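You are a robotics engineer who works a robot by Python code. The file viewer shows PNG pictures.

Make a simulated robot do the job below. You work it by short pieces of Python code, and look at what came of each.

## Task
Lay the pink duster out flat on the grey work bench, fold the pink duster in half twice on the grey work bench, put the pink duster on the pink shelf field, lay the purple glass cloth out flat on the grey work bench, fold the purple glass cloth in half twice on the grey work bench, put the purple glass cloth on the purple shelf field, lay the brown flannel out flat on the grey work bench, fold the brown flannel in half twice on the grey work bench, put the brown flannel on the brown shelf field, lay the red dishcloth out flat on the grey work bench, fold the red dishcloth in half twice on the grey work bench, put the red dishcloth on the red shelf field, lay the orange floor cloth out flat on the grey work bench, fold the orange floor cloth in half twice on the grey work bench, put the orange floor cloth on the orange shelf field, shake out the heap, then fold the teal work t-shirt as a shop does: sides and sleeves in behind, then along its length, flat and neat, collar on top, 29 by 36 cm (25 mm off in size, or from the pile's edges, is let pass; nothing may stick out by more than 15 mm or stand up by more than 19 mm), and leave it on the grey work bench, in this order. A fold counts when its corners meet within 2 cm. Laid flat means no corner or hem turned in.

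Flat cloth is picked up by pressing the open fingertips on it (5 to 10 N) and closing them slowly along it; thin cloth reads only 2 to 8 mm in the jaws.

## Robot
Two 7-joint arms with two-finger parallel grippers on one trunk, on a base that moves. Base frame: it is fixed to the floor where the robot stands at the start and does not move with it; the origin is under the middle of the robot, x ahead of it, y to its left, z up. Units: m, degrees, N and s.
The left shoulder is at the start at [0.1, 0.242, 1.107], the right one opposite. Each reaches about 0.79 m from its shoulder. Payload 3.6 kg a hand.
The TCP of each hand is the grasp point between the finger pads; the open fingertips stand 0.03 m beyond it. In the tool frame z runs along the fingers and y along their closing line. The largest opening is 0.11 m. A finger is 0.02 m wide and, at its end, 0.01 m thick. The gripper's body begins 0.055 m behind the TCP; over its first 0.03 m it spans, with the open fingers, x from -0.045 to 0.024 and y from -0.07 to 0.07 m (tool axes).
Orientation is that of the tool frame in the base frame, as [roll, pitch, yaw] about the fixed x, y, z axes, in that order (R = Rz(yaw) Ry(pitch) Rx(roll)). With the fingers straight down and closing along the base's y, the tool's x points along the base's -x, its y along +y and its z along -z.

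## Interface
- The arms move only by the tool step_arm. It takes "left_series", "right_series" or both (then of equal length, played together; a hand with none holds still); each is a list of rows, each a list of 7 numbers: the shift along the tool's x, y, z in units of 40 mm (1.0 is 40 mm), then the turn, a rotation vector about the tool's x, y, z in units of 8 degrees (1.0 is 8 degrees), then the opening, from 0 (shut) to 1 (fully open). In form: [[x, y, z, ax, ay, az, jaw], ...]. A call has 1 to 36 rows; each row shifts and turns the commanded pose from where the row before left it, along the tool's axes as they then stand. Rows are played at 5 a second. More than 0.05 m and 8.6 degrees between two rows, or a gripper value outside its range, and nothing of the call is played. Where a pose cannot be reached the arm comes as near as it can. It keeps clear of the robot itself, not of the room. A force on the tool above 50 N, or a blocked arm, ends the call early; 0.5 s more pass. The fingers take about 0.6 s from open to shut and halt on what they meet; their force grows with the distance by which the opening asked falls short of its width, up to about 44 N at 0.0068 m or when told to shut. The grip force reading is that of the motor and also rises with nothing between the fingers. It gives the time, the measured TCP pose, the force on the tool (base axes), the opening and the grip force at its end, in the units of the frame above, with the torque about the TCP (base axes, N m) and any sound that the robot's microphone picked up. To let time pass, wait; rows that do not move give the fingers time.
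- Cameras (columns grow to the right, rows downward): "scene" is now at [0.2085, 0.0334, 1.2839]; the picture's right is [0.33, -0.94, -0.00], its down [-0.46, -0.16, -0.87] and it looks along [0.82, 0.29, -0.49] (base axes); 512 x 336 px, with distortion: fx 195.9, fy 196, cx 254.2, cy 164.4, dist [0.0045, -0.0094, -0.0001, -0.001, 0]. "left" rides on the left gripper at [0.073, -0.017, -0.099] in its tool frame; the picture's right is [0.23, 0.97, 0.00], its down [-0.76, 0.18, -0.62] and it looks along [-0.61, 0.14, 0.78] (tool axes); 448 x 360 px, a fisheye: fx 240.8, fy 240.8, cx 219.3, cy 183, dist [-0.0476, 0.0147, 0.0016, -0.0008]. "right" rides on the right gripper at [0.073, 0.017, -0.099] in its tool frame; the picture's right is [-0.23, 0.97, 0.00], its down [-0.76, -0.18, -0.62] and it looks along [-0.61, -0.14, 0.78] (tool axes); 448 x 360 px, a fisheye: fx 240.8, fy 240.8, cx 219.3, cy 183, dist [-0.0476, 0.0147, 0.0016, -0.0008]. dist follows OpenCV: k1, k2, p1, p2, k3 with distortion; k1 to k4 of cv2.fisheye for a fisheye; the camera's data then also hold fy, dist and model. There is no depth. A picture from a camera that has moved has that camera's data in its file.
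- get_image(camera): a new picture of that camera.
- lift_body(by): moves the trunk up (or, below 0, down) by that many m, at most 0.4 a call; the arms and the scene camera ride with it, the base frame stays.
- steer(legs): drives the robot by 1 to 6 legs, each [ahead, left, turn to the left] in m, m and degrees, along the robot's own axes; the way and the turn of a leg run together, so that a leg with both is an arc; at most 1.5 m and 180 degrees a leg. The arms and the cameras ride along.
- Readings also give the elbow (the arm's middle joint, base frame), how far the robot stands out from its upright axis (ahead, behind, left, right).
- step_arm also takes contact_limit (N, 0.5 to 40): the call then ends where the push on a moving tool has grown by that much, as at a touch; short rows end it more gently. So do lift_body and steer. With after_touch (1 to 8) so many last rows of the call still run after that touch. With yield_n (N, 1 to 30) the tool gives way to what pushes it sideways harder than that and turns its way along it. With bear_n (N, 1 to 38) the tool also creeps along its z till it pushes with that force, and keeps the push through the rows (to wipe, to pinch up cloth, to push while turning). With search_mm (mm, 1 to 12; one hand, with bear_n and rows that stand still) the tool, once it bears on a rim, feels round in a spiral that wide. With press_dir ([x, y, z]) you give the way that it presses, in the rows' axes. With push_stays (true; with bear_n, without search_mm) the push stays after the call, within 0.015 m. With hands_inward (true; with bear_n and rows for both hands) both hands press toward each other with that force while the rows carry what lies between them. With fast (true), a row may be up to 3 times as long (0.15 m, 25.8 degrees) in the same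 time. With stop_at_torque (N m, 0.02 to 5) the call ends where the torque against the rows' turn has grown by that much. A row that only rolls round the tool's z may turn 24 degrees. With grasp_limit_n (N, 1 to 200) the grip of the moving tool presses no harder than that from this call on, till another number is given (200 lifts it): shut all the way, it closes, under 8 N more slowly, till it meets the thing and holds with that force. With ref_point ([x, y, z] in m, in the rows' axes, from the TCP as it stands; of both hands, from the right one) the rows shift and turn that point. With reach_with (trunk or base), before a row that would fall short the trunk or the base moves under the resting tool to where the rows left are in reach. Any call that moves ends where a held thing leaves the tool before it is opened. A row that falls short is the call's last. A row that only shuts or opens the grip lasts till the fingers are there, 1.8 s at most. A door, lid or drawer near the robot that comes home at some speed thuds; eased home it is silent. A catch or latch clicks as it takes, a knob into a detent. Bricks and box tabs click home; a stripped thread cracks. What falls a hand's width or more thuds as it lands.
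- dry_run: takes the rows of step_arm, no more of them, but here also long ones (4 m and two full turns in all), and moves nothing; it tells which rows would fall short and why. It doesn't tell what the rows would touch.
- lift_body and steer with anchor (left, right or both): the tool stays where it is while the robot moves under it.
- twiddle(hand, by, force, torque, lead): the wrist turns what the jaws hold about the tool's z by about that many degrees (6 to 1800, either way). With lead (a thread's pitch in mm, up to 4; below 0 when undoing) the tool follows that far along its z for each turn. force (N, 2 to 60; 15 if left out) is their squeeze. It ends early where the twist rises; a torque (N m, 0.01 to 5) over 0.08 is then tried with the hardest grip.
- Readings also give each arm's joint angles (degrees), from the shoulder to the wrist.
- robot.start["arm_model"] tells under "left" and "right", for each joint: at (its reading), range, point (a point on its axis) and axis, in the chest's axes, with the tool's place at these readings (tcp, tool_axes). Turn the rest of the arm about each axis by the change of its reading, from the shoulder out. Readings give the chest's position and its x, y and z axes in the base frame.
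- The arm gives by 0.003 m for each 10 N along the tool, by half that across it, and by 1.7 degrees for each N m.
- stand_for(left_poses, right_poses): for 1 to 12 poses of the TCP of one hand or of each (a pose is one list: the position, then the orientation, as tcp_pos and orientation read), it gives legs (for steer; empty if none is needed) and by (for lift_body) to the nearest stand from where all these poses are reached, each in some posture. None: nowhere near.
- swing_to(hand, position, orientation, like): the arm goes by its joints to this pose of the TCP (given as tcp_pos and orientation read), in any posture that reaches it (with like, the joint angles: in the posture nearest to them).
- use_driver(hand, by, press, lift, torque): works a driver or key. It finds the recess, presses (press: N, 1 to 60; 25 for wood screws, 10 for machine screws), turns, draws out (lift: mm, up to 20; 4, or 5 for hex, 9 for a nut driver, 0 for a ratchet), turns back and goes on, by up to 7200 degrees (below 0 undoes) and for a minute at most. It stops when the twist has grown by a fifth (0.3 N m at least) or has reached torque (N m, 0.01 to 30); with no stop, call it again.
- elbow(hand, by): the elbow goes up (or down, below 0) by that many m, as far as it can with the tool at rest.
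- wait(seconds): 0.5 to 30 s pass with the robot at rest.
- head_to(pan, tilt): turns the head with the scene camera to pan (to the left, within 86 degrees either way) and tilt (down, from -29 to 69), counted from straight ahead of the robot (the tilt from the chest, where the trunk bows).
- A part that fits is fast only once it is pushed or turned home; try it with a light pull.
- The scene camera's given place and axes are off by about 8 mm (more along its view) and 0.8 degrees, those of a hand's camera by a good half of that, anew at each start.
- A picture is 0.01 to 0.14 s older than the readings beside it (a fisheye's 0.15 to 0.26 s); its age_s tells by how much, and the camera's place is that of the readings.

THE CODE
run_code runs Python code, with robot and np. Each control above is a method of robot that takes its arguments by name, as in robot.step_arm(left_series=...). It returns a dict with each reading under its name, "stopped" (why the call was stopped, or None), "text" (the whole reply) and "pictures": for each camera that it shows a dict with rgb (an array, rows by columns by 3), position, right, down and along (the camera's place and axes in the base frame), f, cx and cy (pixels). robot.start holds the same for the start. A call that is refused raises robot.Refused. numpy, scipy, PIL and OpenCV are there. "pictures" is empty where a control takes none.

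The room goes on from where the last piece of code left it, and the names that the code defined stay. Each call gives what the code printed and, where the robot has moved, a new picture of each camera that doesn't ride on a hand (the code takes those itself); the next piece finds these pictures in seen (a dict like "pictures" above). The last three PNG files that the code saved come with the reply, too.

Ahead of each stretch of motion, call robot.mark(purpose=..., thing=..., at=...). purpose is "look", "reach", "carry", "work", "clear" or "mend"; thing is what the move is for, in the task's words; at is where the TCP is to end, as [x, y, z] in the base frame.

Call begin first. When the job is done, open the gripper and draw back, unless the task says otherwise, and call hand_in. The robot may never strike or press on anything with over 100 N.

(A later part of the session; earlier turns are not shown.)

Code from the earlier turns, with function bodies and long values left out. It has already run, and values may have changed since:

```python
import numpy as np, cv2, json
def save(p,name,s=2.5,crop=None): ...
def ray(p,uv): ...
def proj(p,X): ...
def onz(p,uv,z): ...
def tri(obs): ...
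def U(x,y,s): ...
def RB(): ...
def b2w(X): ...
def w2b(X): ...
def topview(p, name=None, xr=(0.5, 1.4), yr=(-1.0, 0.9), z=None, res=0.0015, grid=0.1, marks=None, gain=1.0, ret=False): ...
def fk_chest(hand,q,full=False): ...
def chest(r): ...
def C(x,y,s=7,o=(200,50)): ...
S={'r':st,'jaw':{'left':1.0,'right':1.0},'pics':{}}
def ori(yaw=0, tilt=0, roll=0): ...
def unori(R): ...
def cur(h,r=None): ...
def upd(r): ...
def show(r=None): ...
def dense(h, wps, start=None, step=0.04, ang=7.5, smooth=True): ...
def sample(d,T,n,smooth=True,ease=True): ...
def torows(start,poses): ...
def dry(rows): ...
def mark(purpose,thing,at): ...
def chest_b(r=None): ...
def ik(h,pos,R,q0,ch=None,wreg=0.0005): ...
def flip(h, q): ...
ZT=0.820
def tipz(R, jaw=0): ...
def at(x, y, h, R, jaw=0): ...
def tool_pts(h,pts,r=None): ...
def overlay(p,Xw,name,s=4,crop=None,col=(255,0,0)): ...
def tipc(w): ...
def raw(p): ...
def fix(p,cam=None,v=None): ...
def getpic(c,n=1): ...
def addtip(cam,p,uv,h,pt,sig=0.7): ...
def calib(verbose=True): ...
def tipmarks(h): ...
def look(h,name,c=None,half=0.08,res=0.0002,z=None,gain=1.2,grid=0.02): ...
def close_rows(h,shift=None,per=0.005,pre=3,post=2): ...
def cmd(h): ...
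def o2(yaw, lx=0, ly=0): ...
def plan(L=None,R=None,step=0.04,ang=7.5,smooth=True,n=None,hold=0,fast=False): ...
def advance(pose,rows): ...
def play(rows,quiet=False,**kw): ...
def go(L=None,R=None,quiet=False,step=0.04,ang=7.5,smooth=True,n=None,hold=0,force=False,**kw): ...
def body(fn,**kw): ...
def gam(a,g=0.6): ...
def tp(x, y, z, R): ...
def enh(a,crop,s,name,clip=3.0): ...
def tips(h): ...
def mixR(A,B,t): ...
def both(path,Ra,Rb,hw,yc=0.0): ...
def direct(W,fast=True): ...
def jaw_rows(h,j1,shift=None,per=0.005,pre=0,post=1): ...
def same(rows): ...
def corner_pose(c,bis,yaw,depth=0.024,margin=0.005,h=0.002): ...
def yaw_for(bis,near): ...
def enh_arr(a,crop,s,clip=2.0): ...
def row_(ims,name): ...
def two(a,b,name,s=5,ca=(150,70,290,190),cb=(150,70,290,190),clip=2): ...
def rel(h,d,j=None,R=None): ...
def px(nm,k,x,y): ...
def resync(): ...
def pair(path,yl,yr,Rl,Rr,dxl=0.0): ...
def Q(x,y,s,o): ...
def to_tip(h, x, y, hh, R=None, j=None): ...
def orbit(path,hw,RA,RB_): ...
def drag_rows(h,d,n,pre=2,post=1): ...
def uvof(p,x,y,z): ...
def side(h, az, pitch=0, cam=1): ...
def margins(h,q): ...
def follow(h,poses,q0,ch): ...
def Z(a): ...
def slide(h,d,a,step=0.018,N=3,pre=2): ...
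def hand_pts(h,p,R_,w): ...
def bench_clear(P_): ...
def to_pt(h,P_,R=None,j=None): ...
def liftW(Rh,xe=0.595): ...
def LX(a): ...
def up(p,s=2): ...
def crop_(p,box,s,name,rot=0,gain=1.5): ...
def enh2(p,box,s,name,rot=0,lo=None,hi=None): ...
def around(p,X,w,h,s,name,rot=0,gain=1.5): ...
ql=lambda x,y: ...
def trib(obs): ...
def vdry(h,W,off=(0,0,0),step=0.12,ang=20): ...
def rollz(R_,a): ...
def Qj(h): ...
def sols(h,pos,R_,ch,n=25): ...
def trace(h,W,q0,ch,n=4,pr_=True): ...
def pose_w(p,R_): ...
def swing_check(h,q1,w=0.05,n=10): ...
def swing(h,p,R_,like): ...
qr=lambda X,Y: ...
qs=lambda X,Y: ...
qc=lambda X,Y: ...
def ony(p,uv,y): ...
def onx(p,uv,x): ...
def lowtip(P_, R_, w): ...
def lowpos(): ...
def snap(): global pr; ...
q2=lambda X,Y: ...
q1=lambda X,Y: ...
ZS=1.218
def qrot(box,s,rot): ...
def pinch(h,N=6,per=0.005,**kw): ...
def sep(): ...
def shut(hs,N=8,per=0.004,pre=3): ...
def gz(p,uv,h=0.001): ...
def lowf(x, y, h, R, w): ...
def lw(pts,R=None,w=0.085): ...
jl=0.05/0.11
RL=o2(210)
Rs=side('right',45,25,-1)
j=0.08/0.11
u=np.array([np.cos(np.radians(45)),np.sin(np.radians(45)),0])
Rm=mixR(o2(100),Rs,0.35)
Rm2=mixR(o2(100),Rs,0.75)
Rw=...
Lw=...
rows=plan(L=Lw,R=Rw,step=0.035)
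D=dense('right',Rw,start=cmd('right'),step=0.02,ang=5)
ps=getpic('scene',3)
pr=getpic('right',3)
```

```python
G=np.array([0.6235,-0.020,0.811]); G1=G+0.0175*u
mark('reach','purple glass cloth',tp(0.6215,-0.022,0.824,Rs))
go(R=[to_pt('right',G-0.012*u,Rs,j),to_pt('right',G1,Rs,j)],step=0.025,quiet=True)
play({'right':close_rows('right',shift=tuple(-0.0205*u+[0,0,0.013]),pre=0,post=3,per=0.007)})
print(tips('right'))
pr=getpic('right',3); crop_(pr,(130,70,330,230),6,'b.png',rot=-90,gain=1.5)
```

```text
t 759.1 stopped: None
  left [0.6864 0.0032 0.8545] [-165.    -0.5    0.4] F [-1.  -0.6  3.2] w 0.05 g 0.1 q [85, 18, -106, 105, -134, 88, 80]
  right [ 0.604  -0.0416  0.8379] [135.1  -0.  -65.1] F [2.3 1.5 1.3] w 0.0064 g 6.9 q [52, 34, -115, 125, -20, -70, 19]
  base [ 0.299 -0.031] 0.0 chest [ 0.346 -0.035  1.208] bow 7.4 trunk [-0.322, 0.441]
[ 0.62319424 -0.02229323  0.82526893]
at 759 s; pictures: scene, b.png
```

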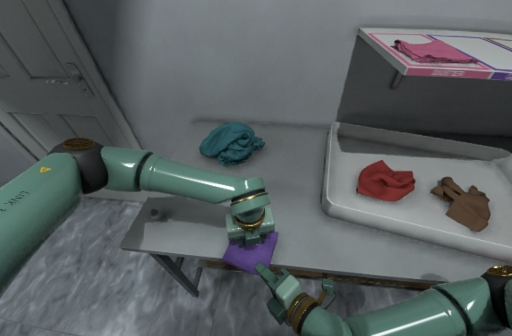

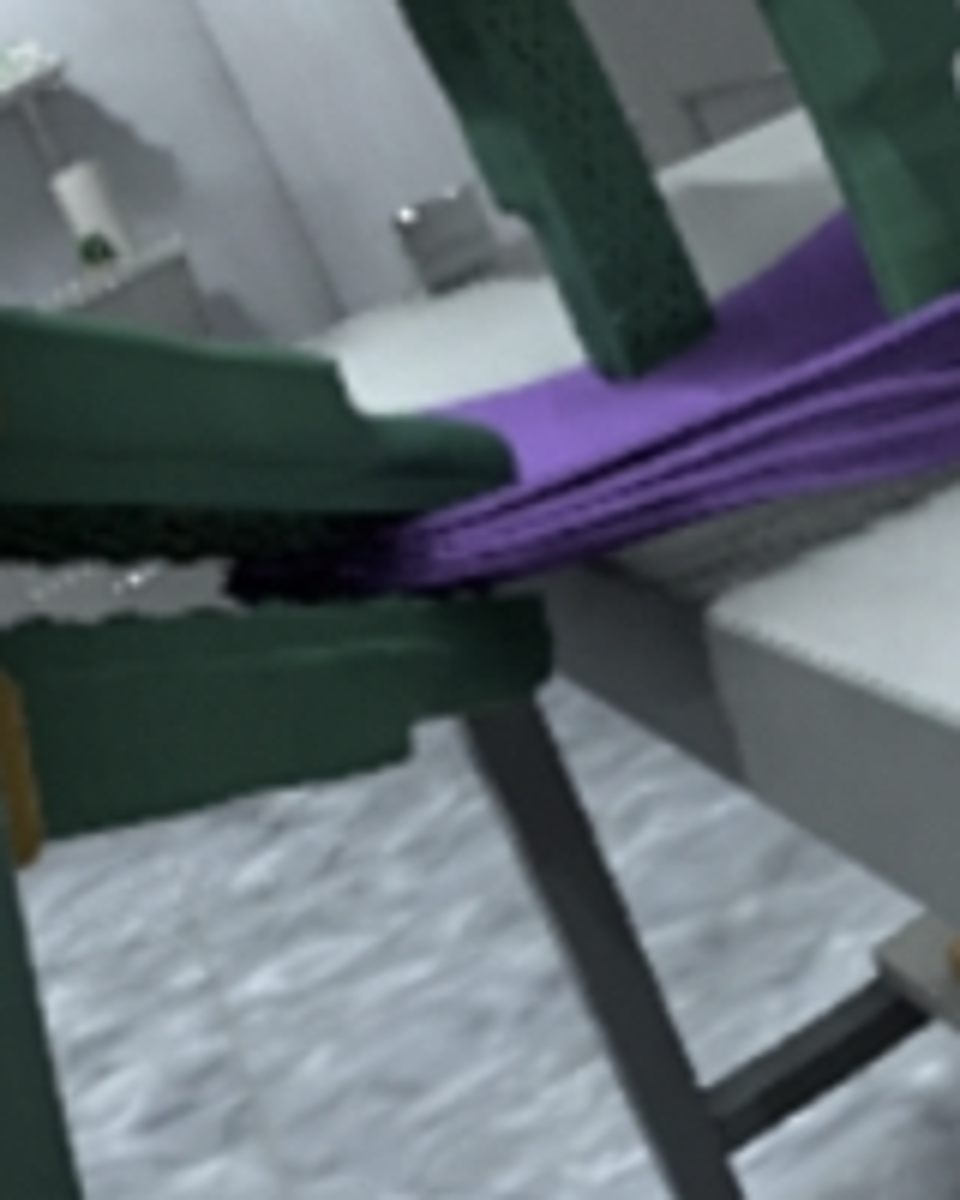

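```python
RL=ori(215,10)
mark('clear','purple glass cloth',[0.68,0.22,0.96])
S['cmd'].pop('left',None)
r=go(L=[rel('left',[0.003,0,0.03]),(np.array([0.70,0.10,0.93]),ori(205,5),0.3),(np.array([0.68,0.21,0.96]),RL,0.3)])
print(r['text'])
```

```text
t 761.4 stopped: None
  left [0.6809 0.2102 0.9605] [-1.451e+02  1.010e+01 -1.000e-01] F [ 0.   0.8 -0.6] w 0.0334 g 0.1 q [95, 60, -99, 120, -116, 96, 65]
  right [ 0.6029 -0.0428  0.8363] [135.1  -0.  -65. ] F [-0.4 -0.   2.4] w 0.0064 g 6.7 q [52, 35, -115, 125, -20, -70, 19]
  base [ 0.299 -0.031] 0.0 chest [ 0.346 -0.035  1.208] bow 7.4 trunk [-0.322, 0.441]
clock: 761.4
left_tcp_pos: [0.3823, 0.6014, 0.9605]
left_orientation: [-179.9, 10.1, 75.3]
left_force: [-0.5, 0.6, -0.6]
left_wrist_torque: [-0.01, 0.0, 0.02]
left_grip_width: 0.0334
left_finger_force: 0.1
left_joint angles: [95.1, 60.0, -98.8, 120.5, -115.7, 96.5, 65.1]
left_elbow: [0.1134, 0.7081, 1.1959]
right_tcp_pos: [0.4869, 0.3582, 0.8363]
right_orientation: [-115.0, 0.0, -4.5]
right_force: [-0.3, -0.3, 2.4]
right_wrist_torque: [0.12, -0.02, 0.03]
right_grip_width: 0.0064
right_finger_force: 6.7
right_joint angles: [52.4, 34.6, -115.4, 124.8, -20.3, -69.7, 19.3]
right_elbow: [0.6967, 0.0246, 1.005]
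left joints allow a turn about the tool's z of: [240.0, -110.0]
trunk travel left (down, up): [-0.322, 0.441]
robot x, y, heading: [0.2484, 0.1702, 40.4]
stands out: [0.472, 0.308, 0.564, 0.468]
chest position: [0.2859, 0.1978, 1.2085]
chest axes: [[0.7545, 0.6435, -0.1289], [-0.6489, 0.7609, 0.0], [0.0981, 0.0836, 0.9917]]
head pan, tilt: [5.0, 45.0]
at 761 s; pictures: scene
```

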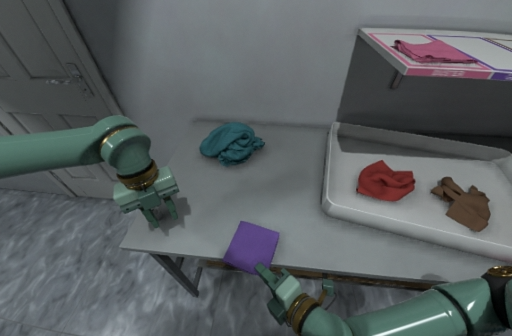

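```python
mark('carry','purple glass cloth',[0.95,-0.505,1.25])
Rh=side('right',25,35,-1)
go(R=[(tp(0.642,-0.012,0.87,Rs),Rs,0),(tp(0.71,-0.015,0.95,side('right',37,31,-1)),side('right',37,31,-1),0),(tp(0.77,-0.08,1.03,Rh),Rh,0)],step=0.035,quiet=True)
r=body('lift_body',by=0.22); body('head_to',pan=-40,tilt=32); show()
Rf=side('right',-30,40,-1); Rm=side('right',0,38,-1); Rm2=side('right',-22,40,-1)
E=np.array([0.97,-0.5176]); v=np.array([np.cos(np.radians(-44)),np.sin(np.radians(-44))])
Wc=[(tp(0.80,-0.27,1.35,Rm),Rm,0),(tp(0.90,-0.46,1.41,Rm2),Rm2,0),(tp(*(E+v*0.125),ZS+0.185,Rf),Rf,0)]
Wl=[(tp(*(E+v*s),ZS+h,Rf),Rf,0) for s,h in[(0.125,0.14),(0.098,0.107),(0.064,0.07),(0.03,0.038),(0.004,0.019)]]
print(vdry('right',Wc+Wl))
ps=getpic('scene',2); pr=getpic('right',2); up(ps,2).save('a.png'); crop_(pr,(0,0,448,360),2,'b.png',rot=-90,gain=1.3)
```

```text
t 768.5 stopped: None
  left [0.681  0.2086 1.1809] [-145.     9.9   -0.5] F [ 0.1  0.9 -0.5] w 0.0334 g 0.0 q [80, 55, -87, 111, -122, 105, 57]
  right [ 0.7465 -0.09    1.2682] [115.2   0.2 -55. ] F [ 0.3  0.1 -0.6] w 0.0046 g 44.2 q [66, 36, -74, 129, 53, -92, 0]
  base [ 0.299 -0.031] 0.0 chest [ 0.305 -0.035  1.427] bow 1.0 trunk [-0.542, 0.221]
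right hand would fall short: row 6 (row 6: the arm is stretched; short by 0.053 m and 1.0 degrees; another posture of the arm reaches the last pose; with reach_with the robot looks for a place from which the rows are in reach)
at 769 s; pictures: scene, a.png, b.png
```

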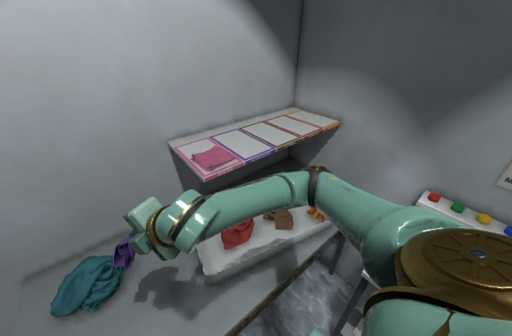

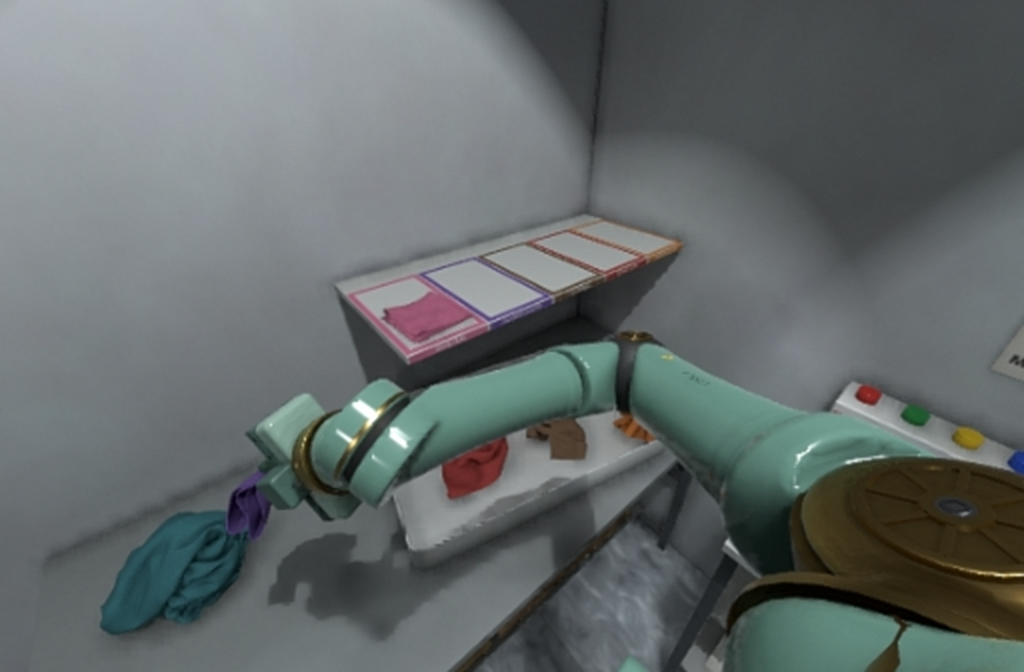

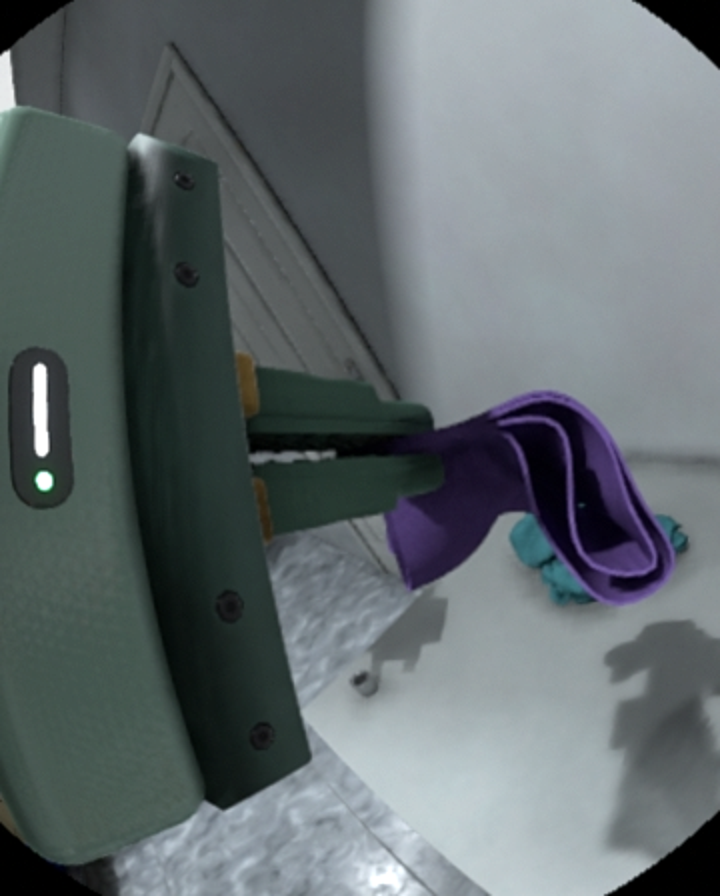

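```python
r=body('steer',legs=[[0,-0.235,0]]); body('head_to',pan=-25,tilt=35); show()
E=np.array([0.962,-0.5176])
Rm=side('right',5,37,-1); Rm2=side('right',-20,40,-1)
Wc=[(tp(0.81,-0.39,1.34,Rm),Rm,0),(tp(0.90,-0.51,1.40,Rm2),Rm2,0),(tp(*(E+v*0.115),ZS+0.17,Rf),Rf,0)]
Wl=[(tp(*(E+v*s),ZS+h,Rf),Rf,0) for s,h in[(0.12,0.135),(0.098,0.107),(0.064,0.07),(0.03,0.038),(0.004,0.019)]]
print(vdry('right',Wc+Wl))
ps=getpic('scene',3); up(ps,2).save('a.png')
topview(ps,'b.png',xr=(0.85,1.25),yr=(-0.85,-0.25),res=0.0007,grid=0.05,gain=1.3,z=ZS)
```

```text
t 771.9 stopped: None
  left [ 0.6795 -0.0309  1.1804] [-145.1    9.9   -0.4] F [-0.3 -0.7  0.1] w 0.0334 g 0.1 q [80, 55, -87, 111, -122, 105, 57]
  right [ 0.7463 -0.3301  1.2674] [ 1.151e+02  1.000e-01 -5.500e+01] F [-0.7 -0.1 -0.3] w 0.0046 g 44.0 q [66, 36, -74, 129, 53, -92, 0]
  base [ 0.296 -0.273] 0.1 chest [ 0.305 -0.273  1.427] bow 1.0 trunk [-0.541, 0.222]
every row is in reach
at 772 s; pictures: scene, a.png, b.png
```

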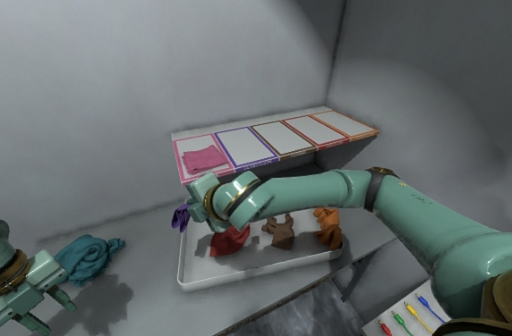

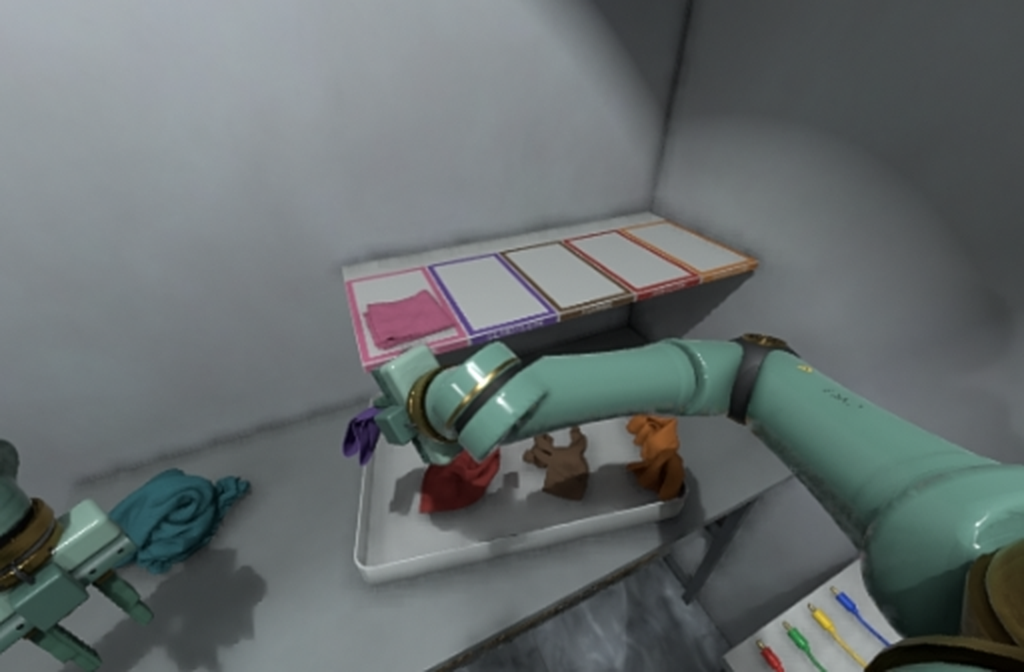

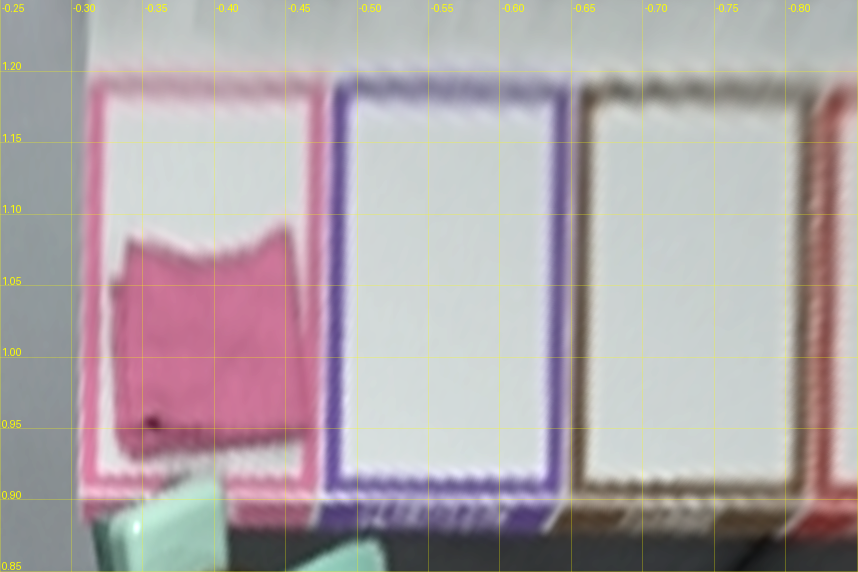

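```python
mark('carry','purple glass cloth',Wl[-1][0])
r=go(R=Wc,step=0.035,hold=1)
ps=getpic('scene',3); pr=getpic('right',2)
crop_(ps,(170,60,330,200),6,'a.png',gain=1.3); crop_(pr,(60,0,420,300),3,'b.png',rot=-90,gain=1.3)
```

```text
t 775.5 stopped: None
  left [ 0.6798 -0.0309  1.1803] [-145.1    9.9   -0.4] F [-0.2  0.1  0. ] w 0.0334 g 0.1 q [80, 55, -87, 111, -122, 105, 57]
  right [ 1.0253 -0.587   1.4084] [ 60.1  -0.1 -50. ] F [-0.6  0.4 -0.1] w 0.0046 g 43.8 q [94, 17, -66, 40, 60, -88, -15]
  base [ 0.296 -0.273] 0.1 chest [ 0.306 -0.273  1.427] bow 1.0 trunk [-0.541, 0.222]
at 776 s; pictures: scene, a.png, b.png
```

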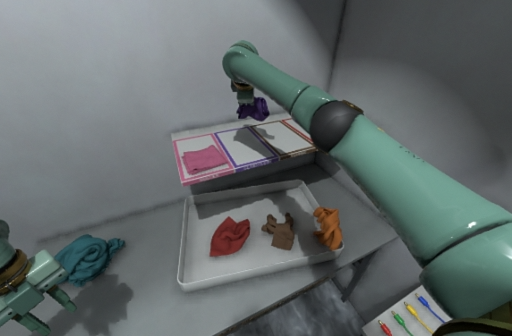

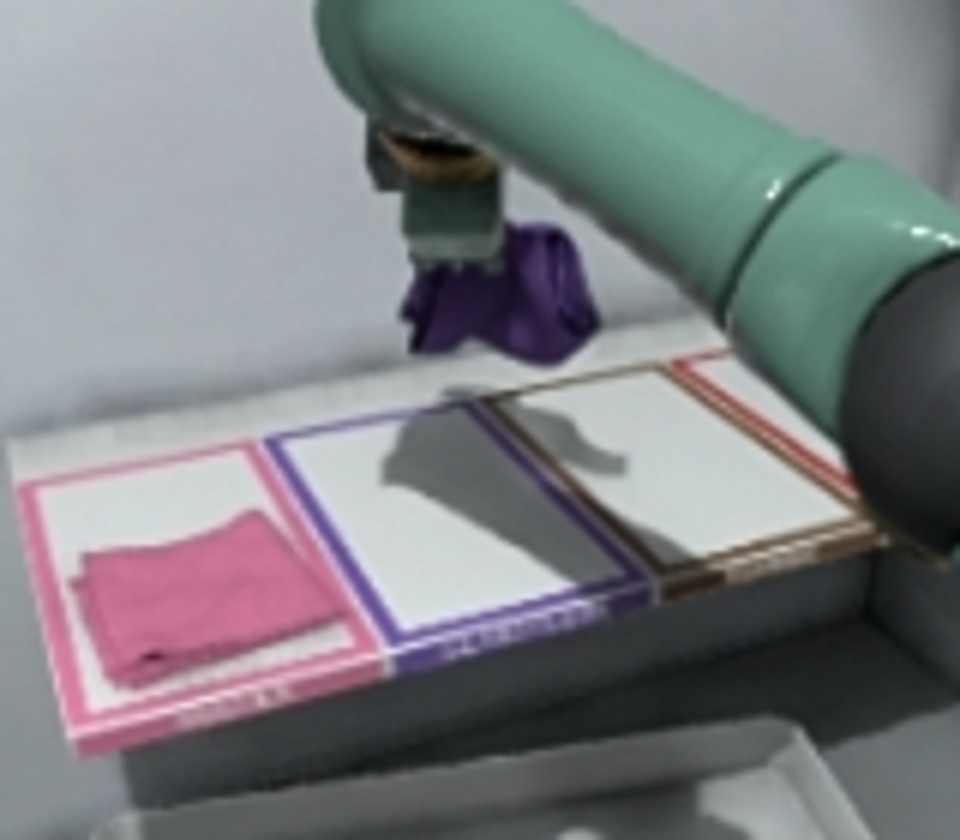

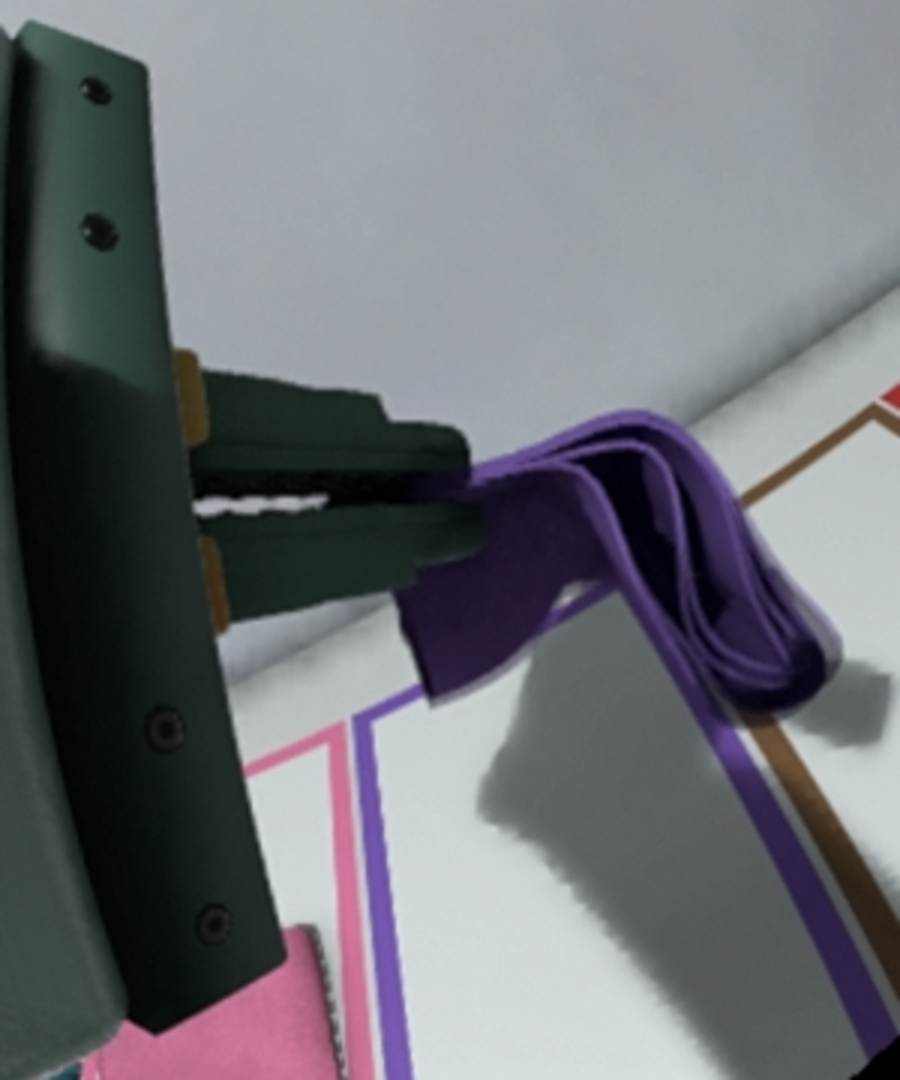

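```python
Wl=[(tp(*(E+v*s),ZS+h,Rf),Rf,0) for s,h in[(0.118,0.13),(0.098,0.102),(0.066,0.066),(0.032,0.036),(0.004,0.019)]]
r=go(R=Wl,step=0.018,hold=1); print(tips('right'))
ps=getpic('scene',3); pr=getpic('right',3)
crop_(ps,(170,80,330,200),6,'a.png',gain=1.3); crop_(pr,(60,0,420,300),3,'b.png',rot=-90,gain=1.3)
topview(pr,'c.png',xr=(0.89,1.13),yr=(-0.68,-0.44),res=0.0003,grid=0.02,gain=1.3,z=ZS+0.003)
```

```text
t 780.4 stopped: None
  left [ 0.6795 -0.0308  1.1804] [-145.1    9.9   -0.4] F [-0.6 -0.7  0.8] w 0.0334 g 0.0 q [80, 55, -87, 111, -122, 105, 57]
  right [ 0.945  -0.51    1.2582] [ 60.   -0.3 -50.2] F [ 1.2 -0.8 -0.3] w 0.0046 g 43.6 q [74, 27, -71, 78, 57, -104, 19]
  base [ 0.296 -0.273] 0.1 chest [ 0.304 -0.274  1.426] bow 1.0 trunk [-0.541, 0.222]
[ 0.96492152 -0.52160612  1.23899697]
at 780 s; pictures: scene, a.png, b.png, c.png
```

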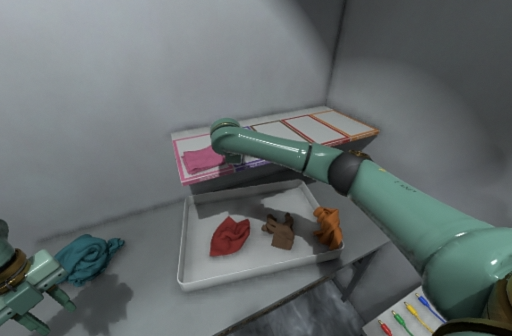

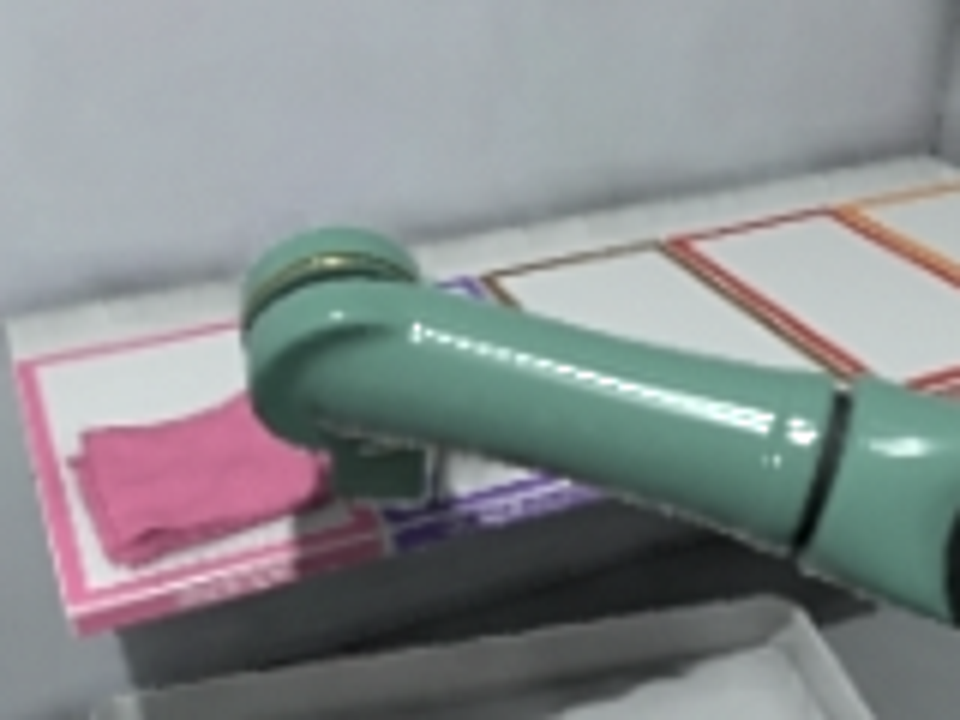

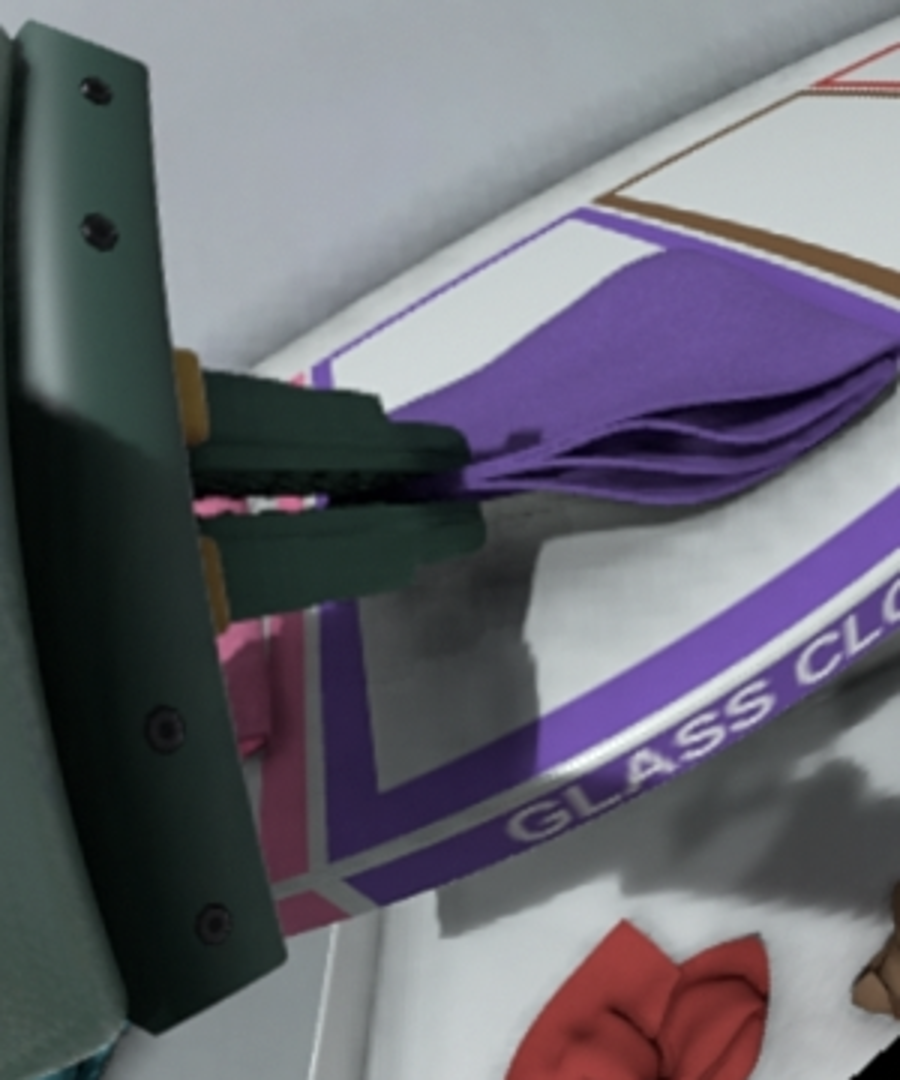

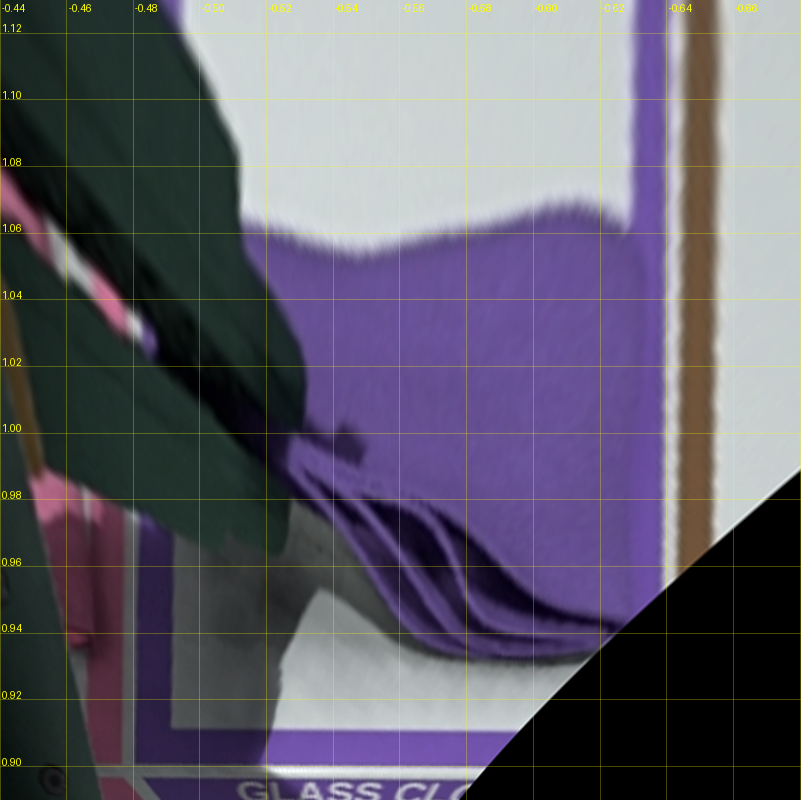

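```python
Rg=side('right',-30,27,-1); u=np.array([np.cos(np.radians(-32)),np.sin(np.radians(-32)),0])
E2=np.array([0.963,-0.515,ZS+0.0145])
go(R=[to_pt('right',E2,Rg,0)],step=0.012,quiet=True)
mark('clear','purple glass cloth',tp(*(E2-0.08*u+[0,0,0.03]),Rg))
go(R=[to_pt('right',E2+[0,0,0.003],Rg,0.014/0.11)],hold=1,quiet=True)
Rv=side('right',-25,38,-1)
r=go(R=[to_pt('right',E2-0.04*u+[0,0,0.003],Rg,0.014/0.11),to_pt('right',E2-0.06*u+[0,0,0.008],Rg,0.014/0.11),to_pt('right',E2-0.07*u+[0,0.0,0.03],Rv,0.03/0.11)],step=0.012,hold=1)
ps=getpic('scene',3); pr=getpic('right',4)
crop_(pr,(120,0,440,240),4,'b.png',rot=-90,gain=1.3)
topview(pr,'c.png',xr=(0.89,1.13),yr=(-0.68,-0.44),res=0.0003,grid=0.02,gain=1.3,z=ZS+0.003)
```

```text
t 783.7 stopped: None
  left [ 0.6817 -0.0309  1.1802] [-145.1    9.9   -0.4] F [ 0.4 -0.9 -0.2] w 0.0334 g 0.2 q [80, 55, -87, 111, -122, 105, 57]
  right [ 0.8785 -0.4703  1.2802] [ 65.    0.2 -52.1] F [-0.7  0.1 -0.6] w 0.0296 g 0.1 q [69, 29, -66, 99, 61, -121, 29]
  base [ 0.296 -0.273] 0.1 chest [ 0.305 -0.273  1.427] bow 1.0 trunk [-0.541, 0.222]
at 784 s; pictures: scene, b.png, c.png
```

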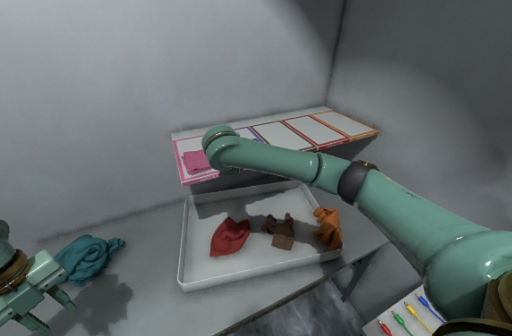

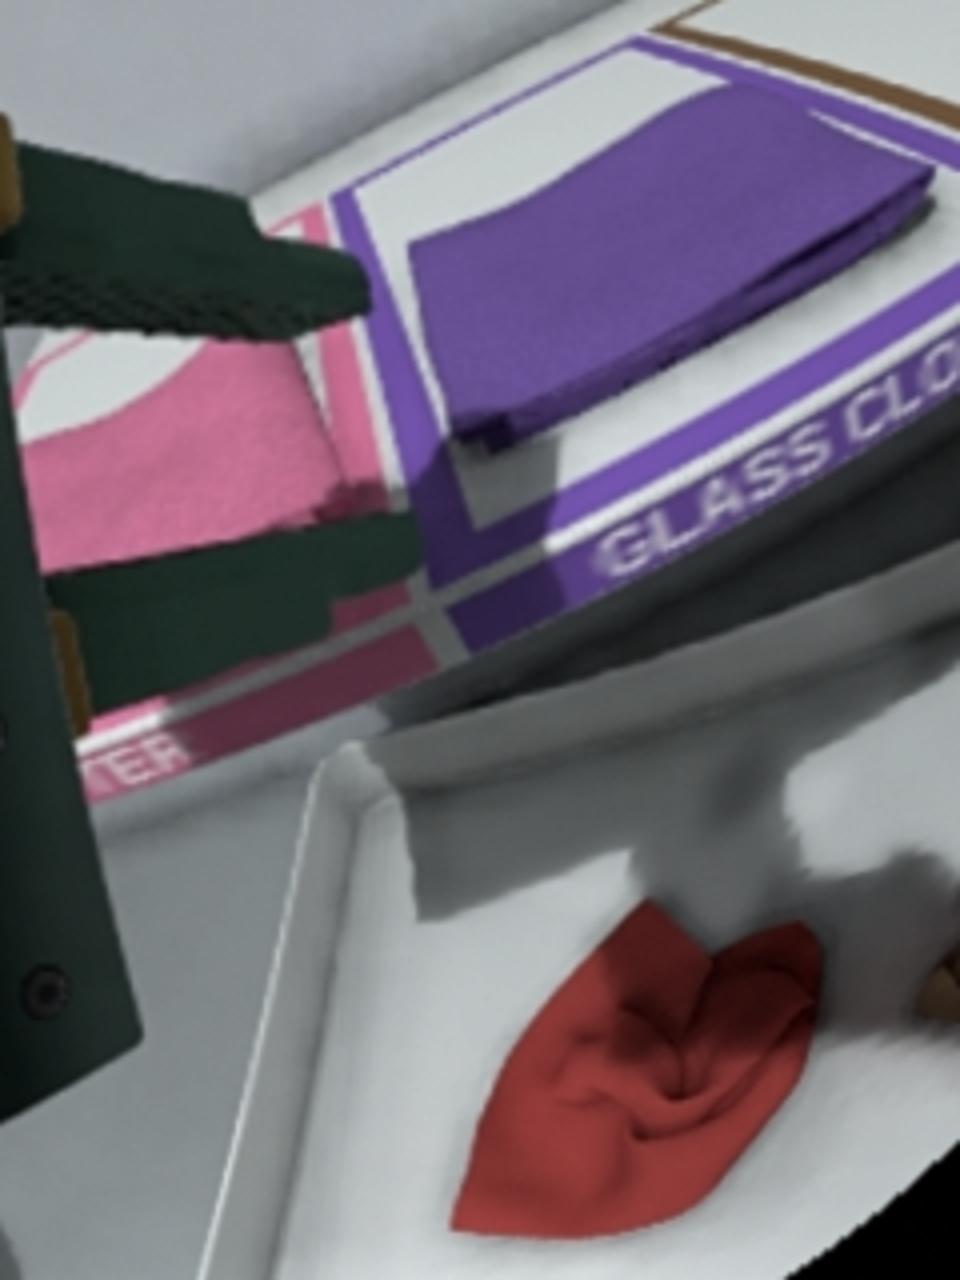

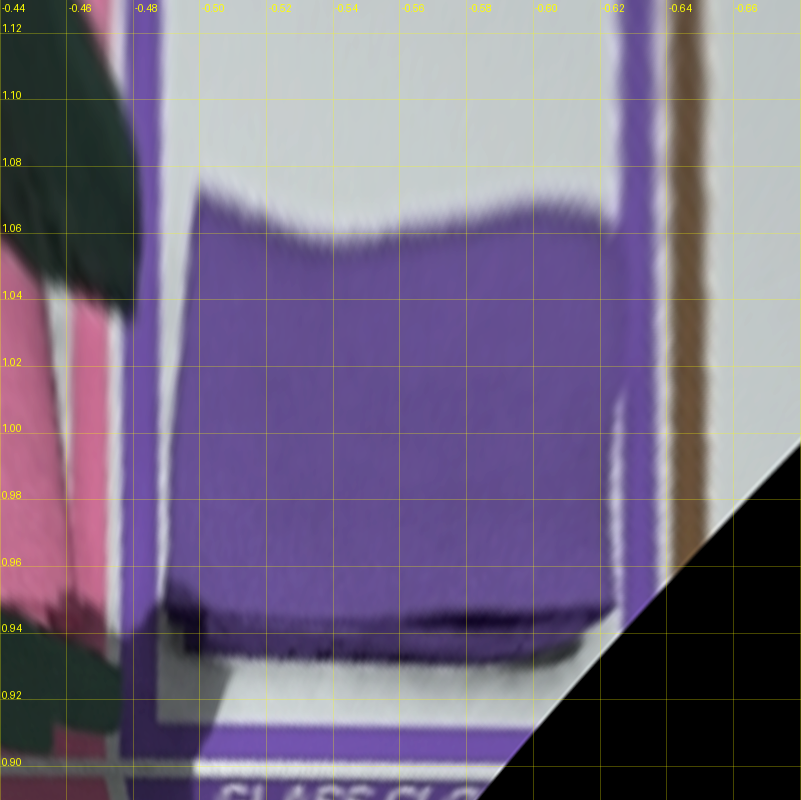

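```python
u0=uvof(pr,0.94,-0.495,ZS+0.004); print(u0)
enh_arr(pr['rgb'],(int(u0[0])-30,int(u0[1])-30,int(u0[0])+30,int(u0[1])+30),14,2).rotate(-90).save('a.png')
ps=getpic('scene',8); psB0=ps
enh_arr(ps['rgb'],(195,195,355,275),10,2).save('b.png')
topview(ps,'c.png',xr=(0.62,1.05),yr=(-0.95,-0.25),res=0.0006,grid=0.05,gain=1.4,z=ZT+0.012)
```

```text
[229.32891667 118.79229904]
at 784 s; pictures: a.png, b.png, c.png
```

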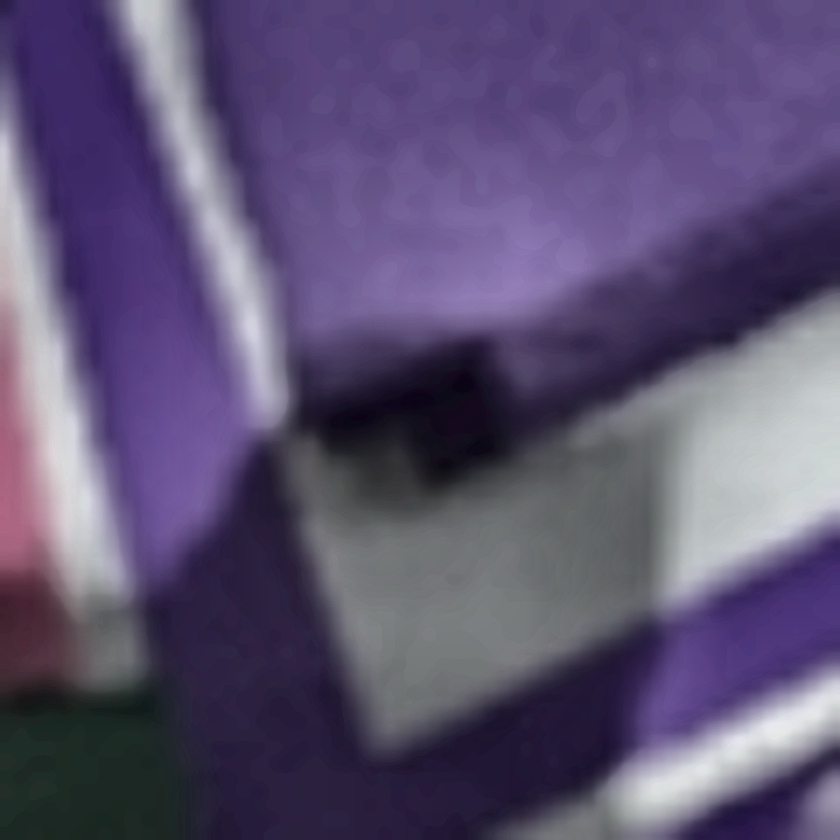

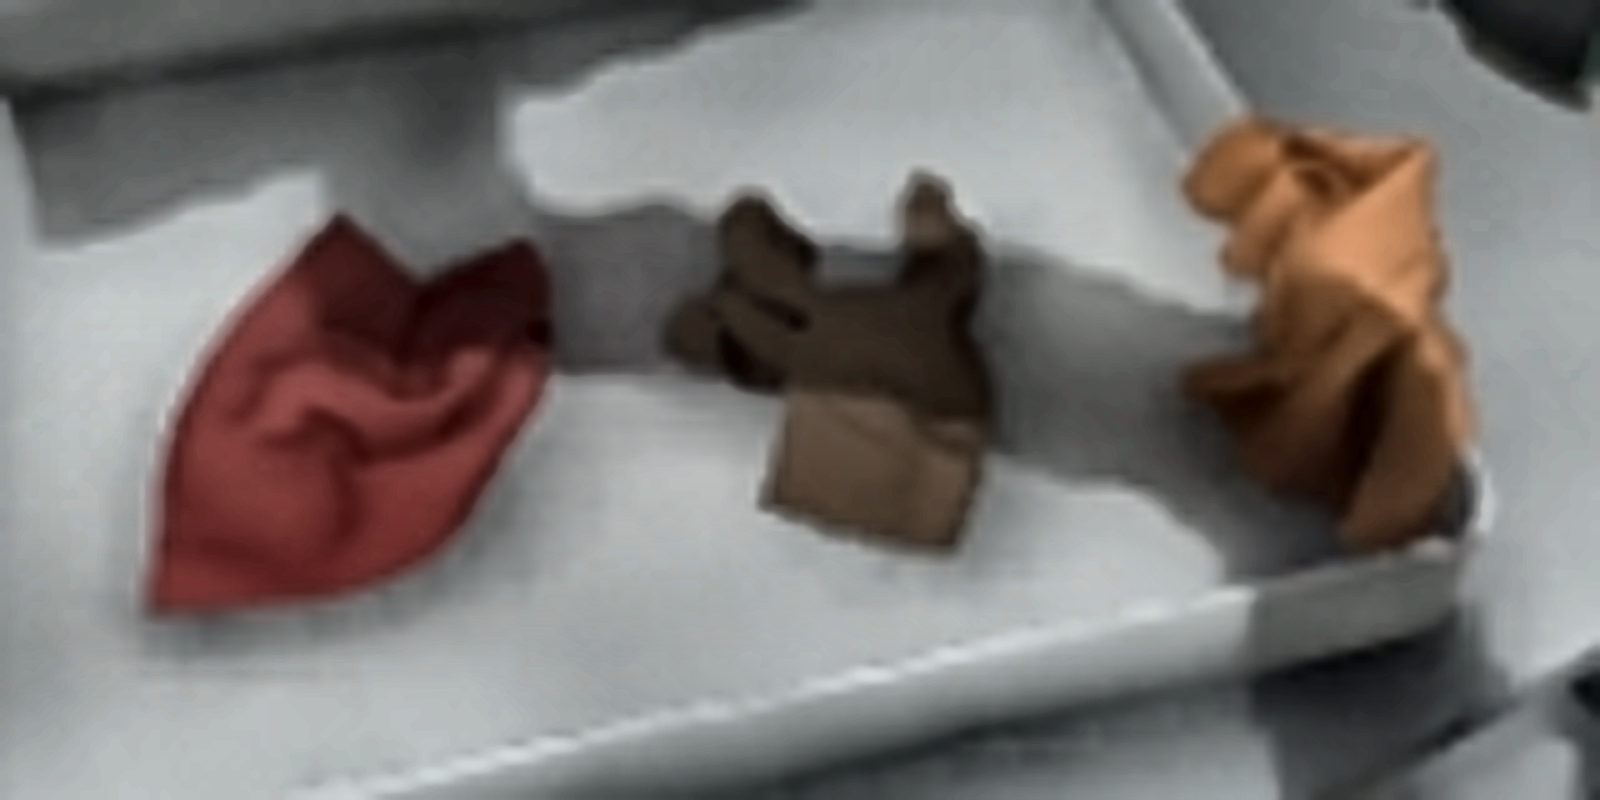

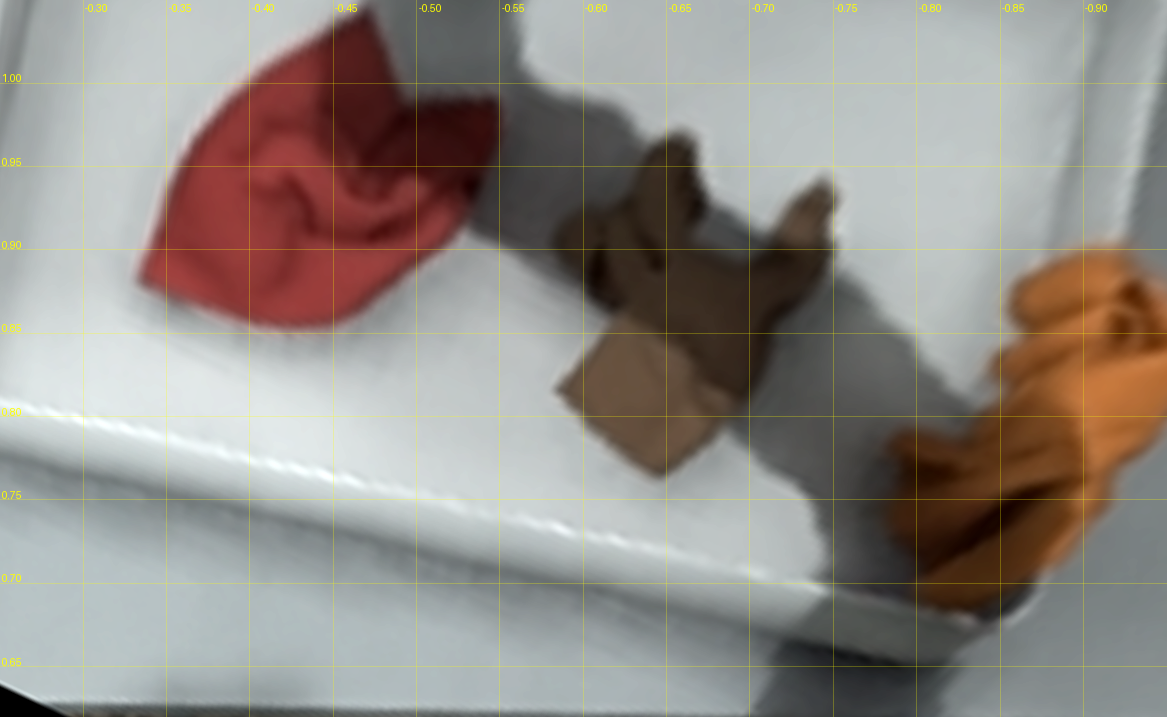

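```python
mark('reach','brown flannel',(0.80,-0.61,0.99))
R1=mixR(Rv,o2(20),0.5)
go(R=[(tp(0.83,-0.50,1.26,R1),R1,0.27),(tp(0.775,-0.58,1.18,o2(15)),o2(15),0.3)],step=0.04,quiet=True)
body('lift_body',by=-0.20); body('head_to',pan=-25,tilt=45); show()
ps=getpic('scene',4); pr=getpic('right',4); prB1=pr
crop_(pr,(0,0,448,360),3,'a.png',gain=1.4)
```

```text
t 790.7 stopped: None
  left [ 0.6809 -0.03    0.9808] [-145.1    9.9   -0.4] F [-0.1 -0.8 -1.6] w 0.0334 g 0.0 q [76, 59, -78, 119, -127, 110, 59]
  right [ 0.777  -0.5797  1.011 ] [14.8 -0.   0.1] F [ 0.2 -0.2  0. ] w 0.0326 g 0.1 q [82, 56, -76, 102, 121, -115, 67]
  base [ 0.296 -0.273] 0.1 chest [ 0.338 -0.273  1.23 ] bow 6.4 trunk [-0.341, 0.422]
at 791 s; pictures: scene, a.png
```

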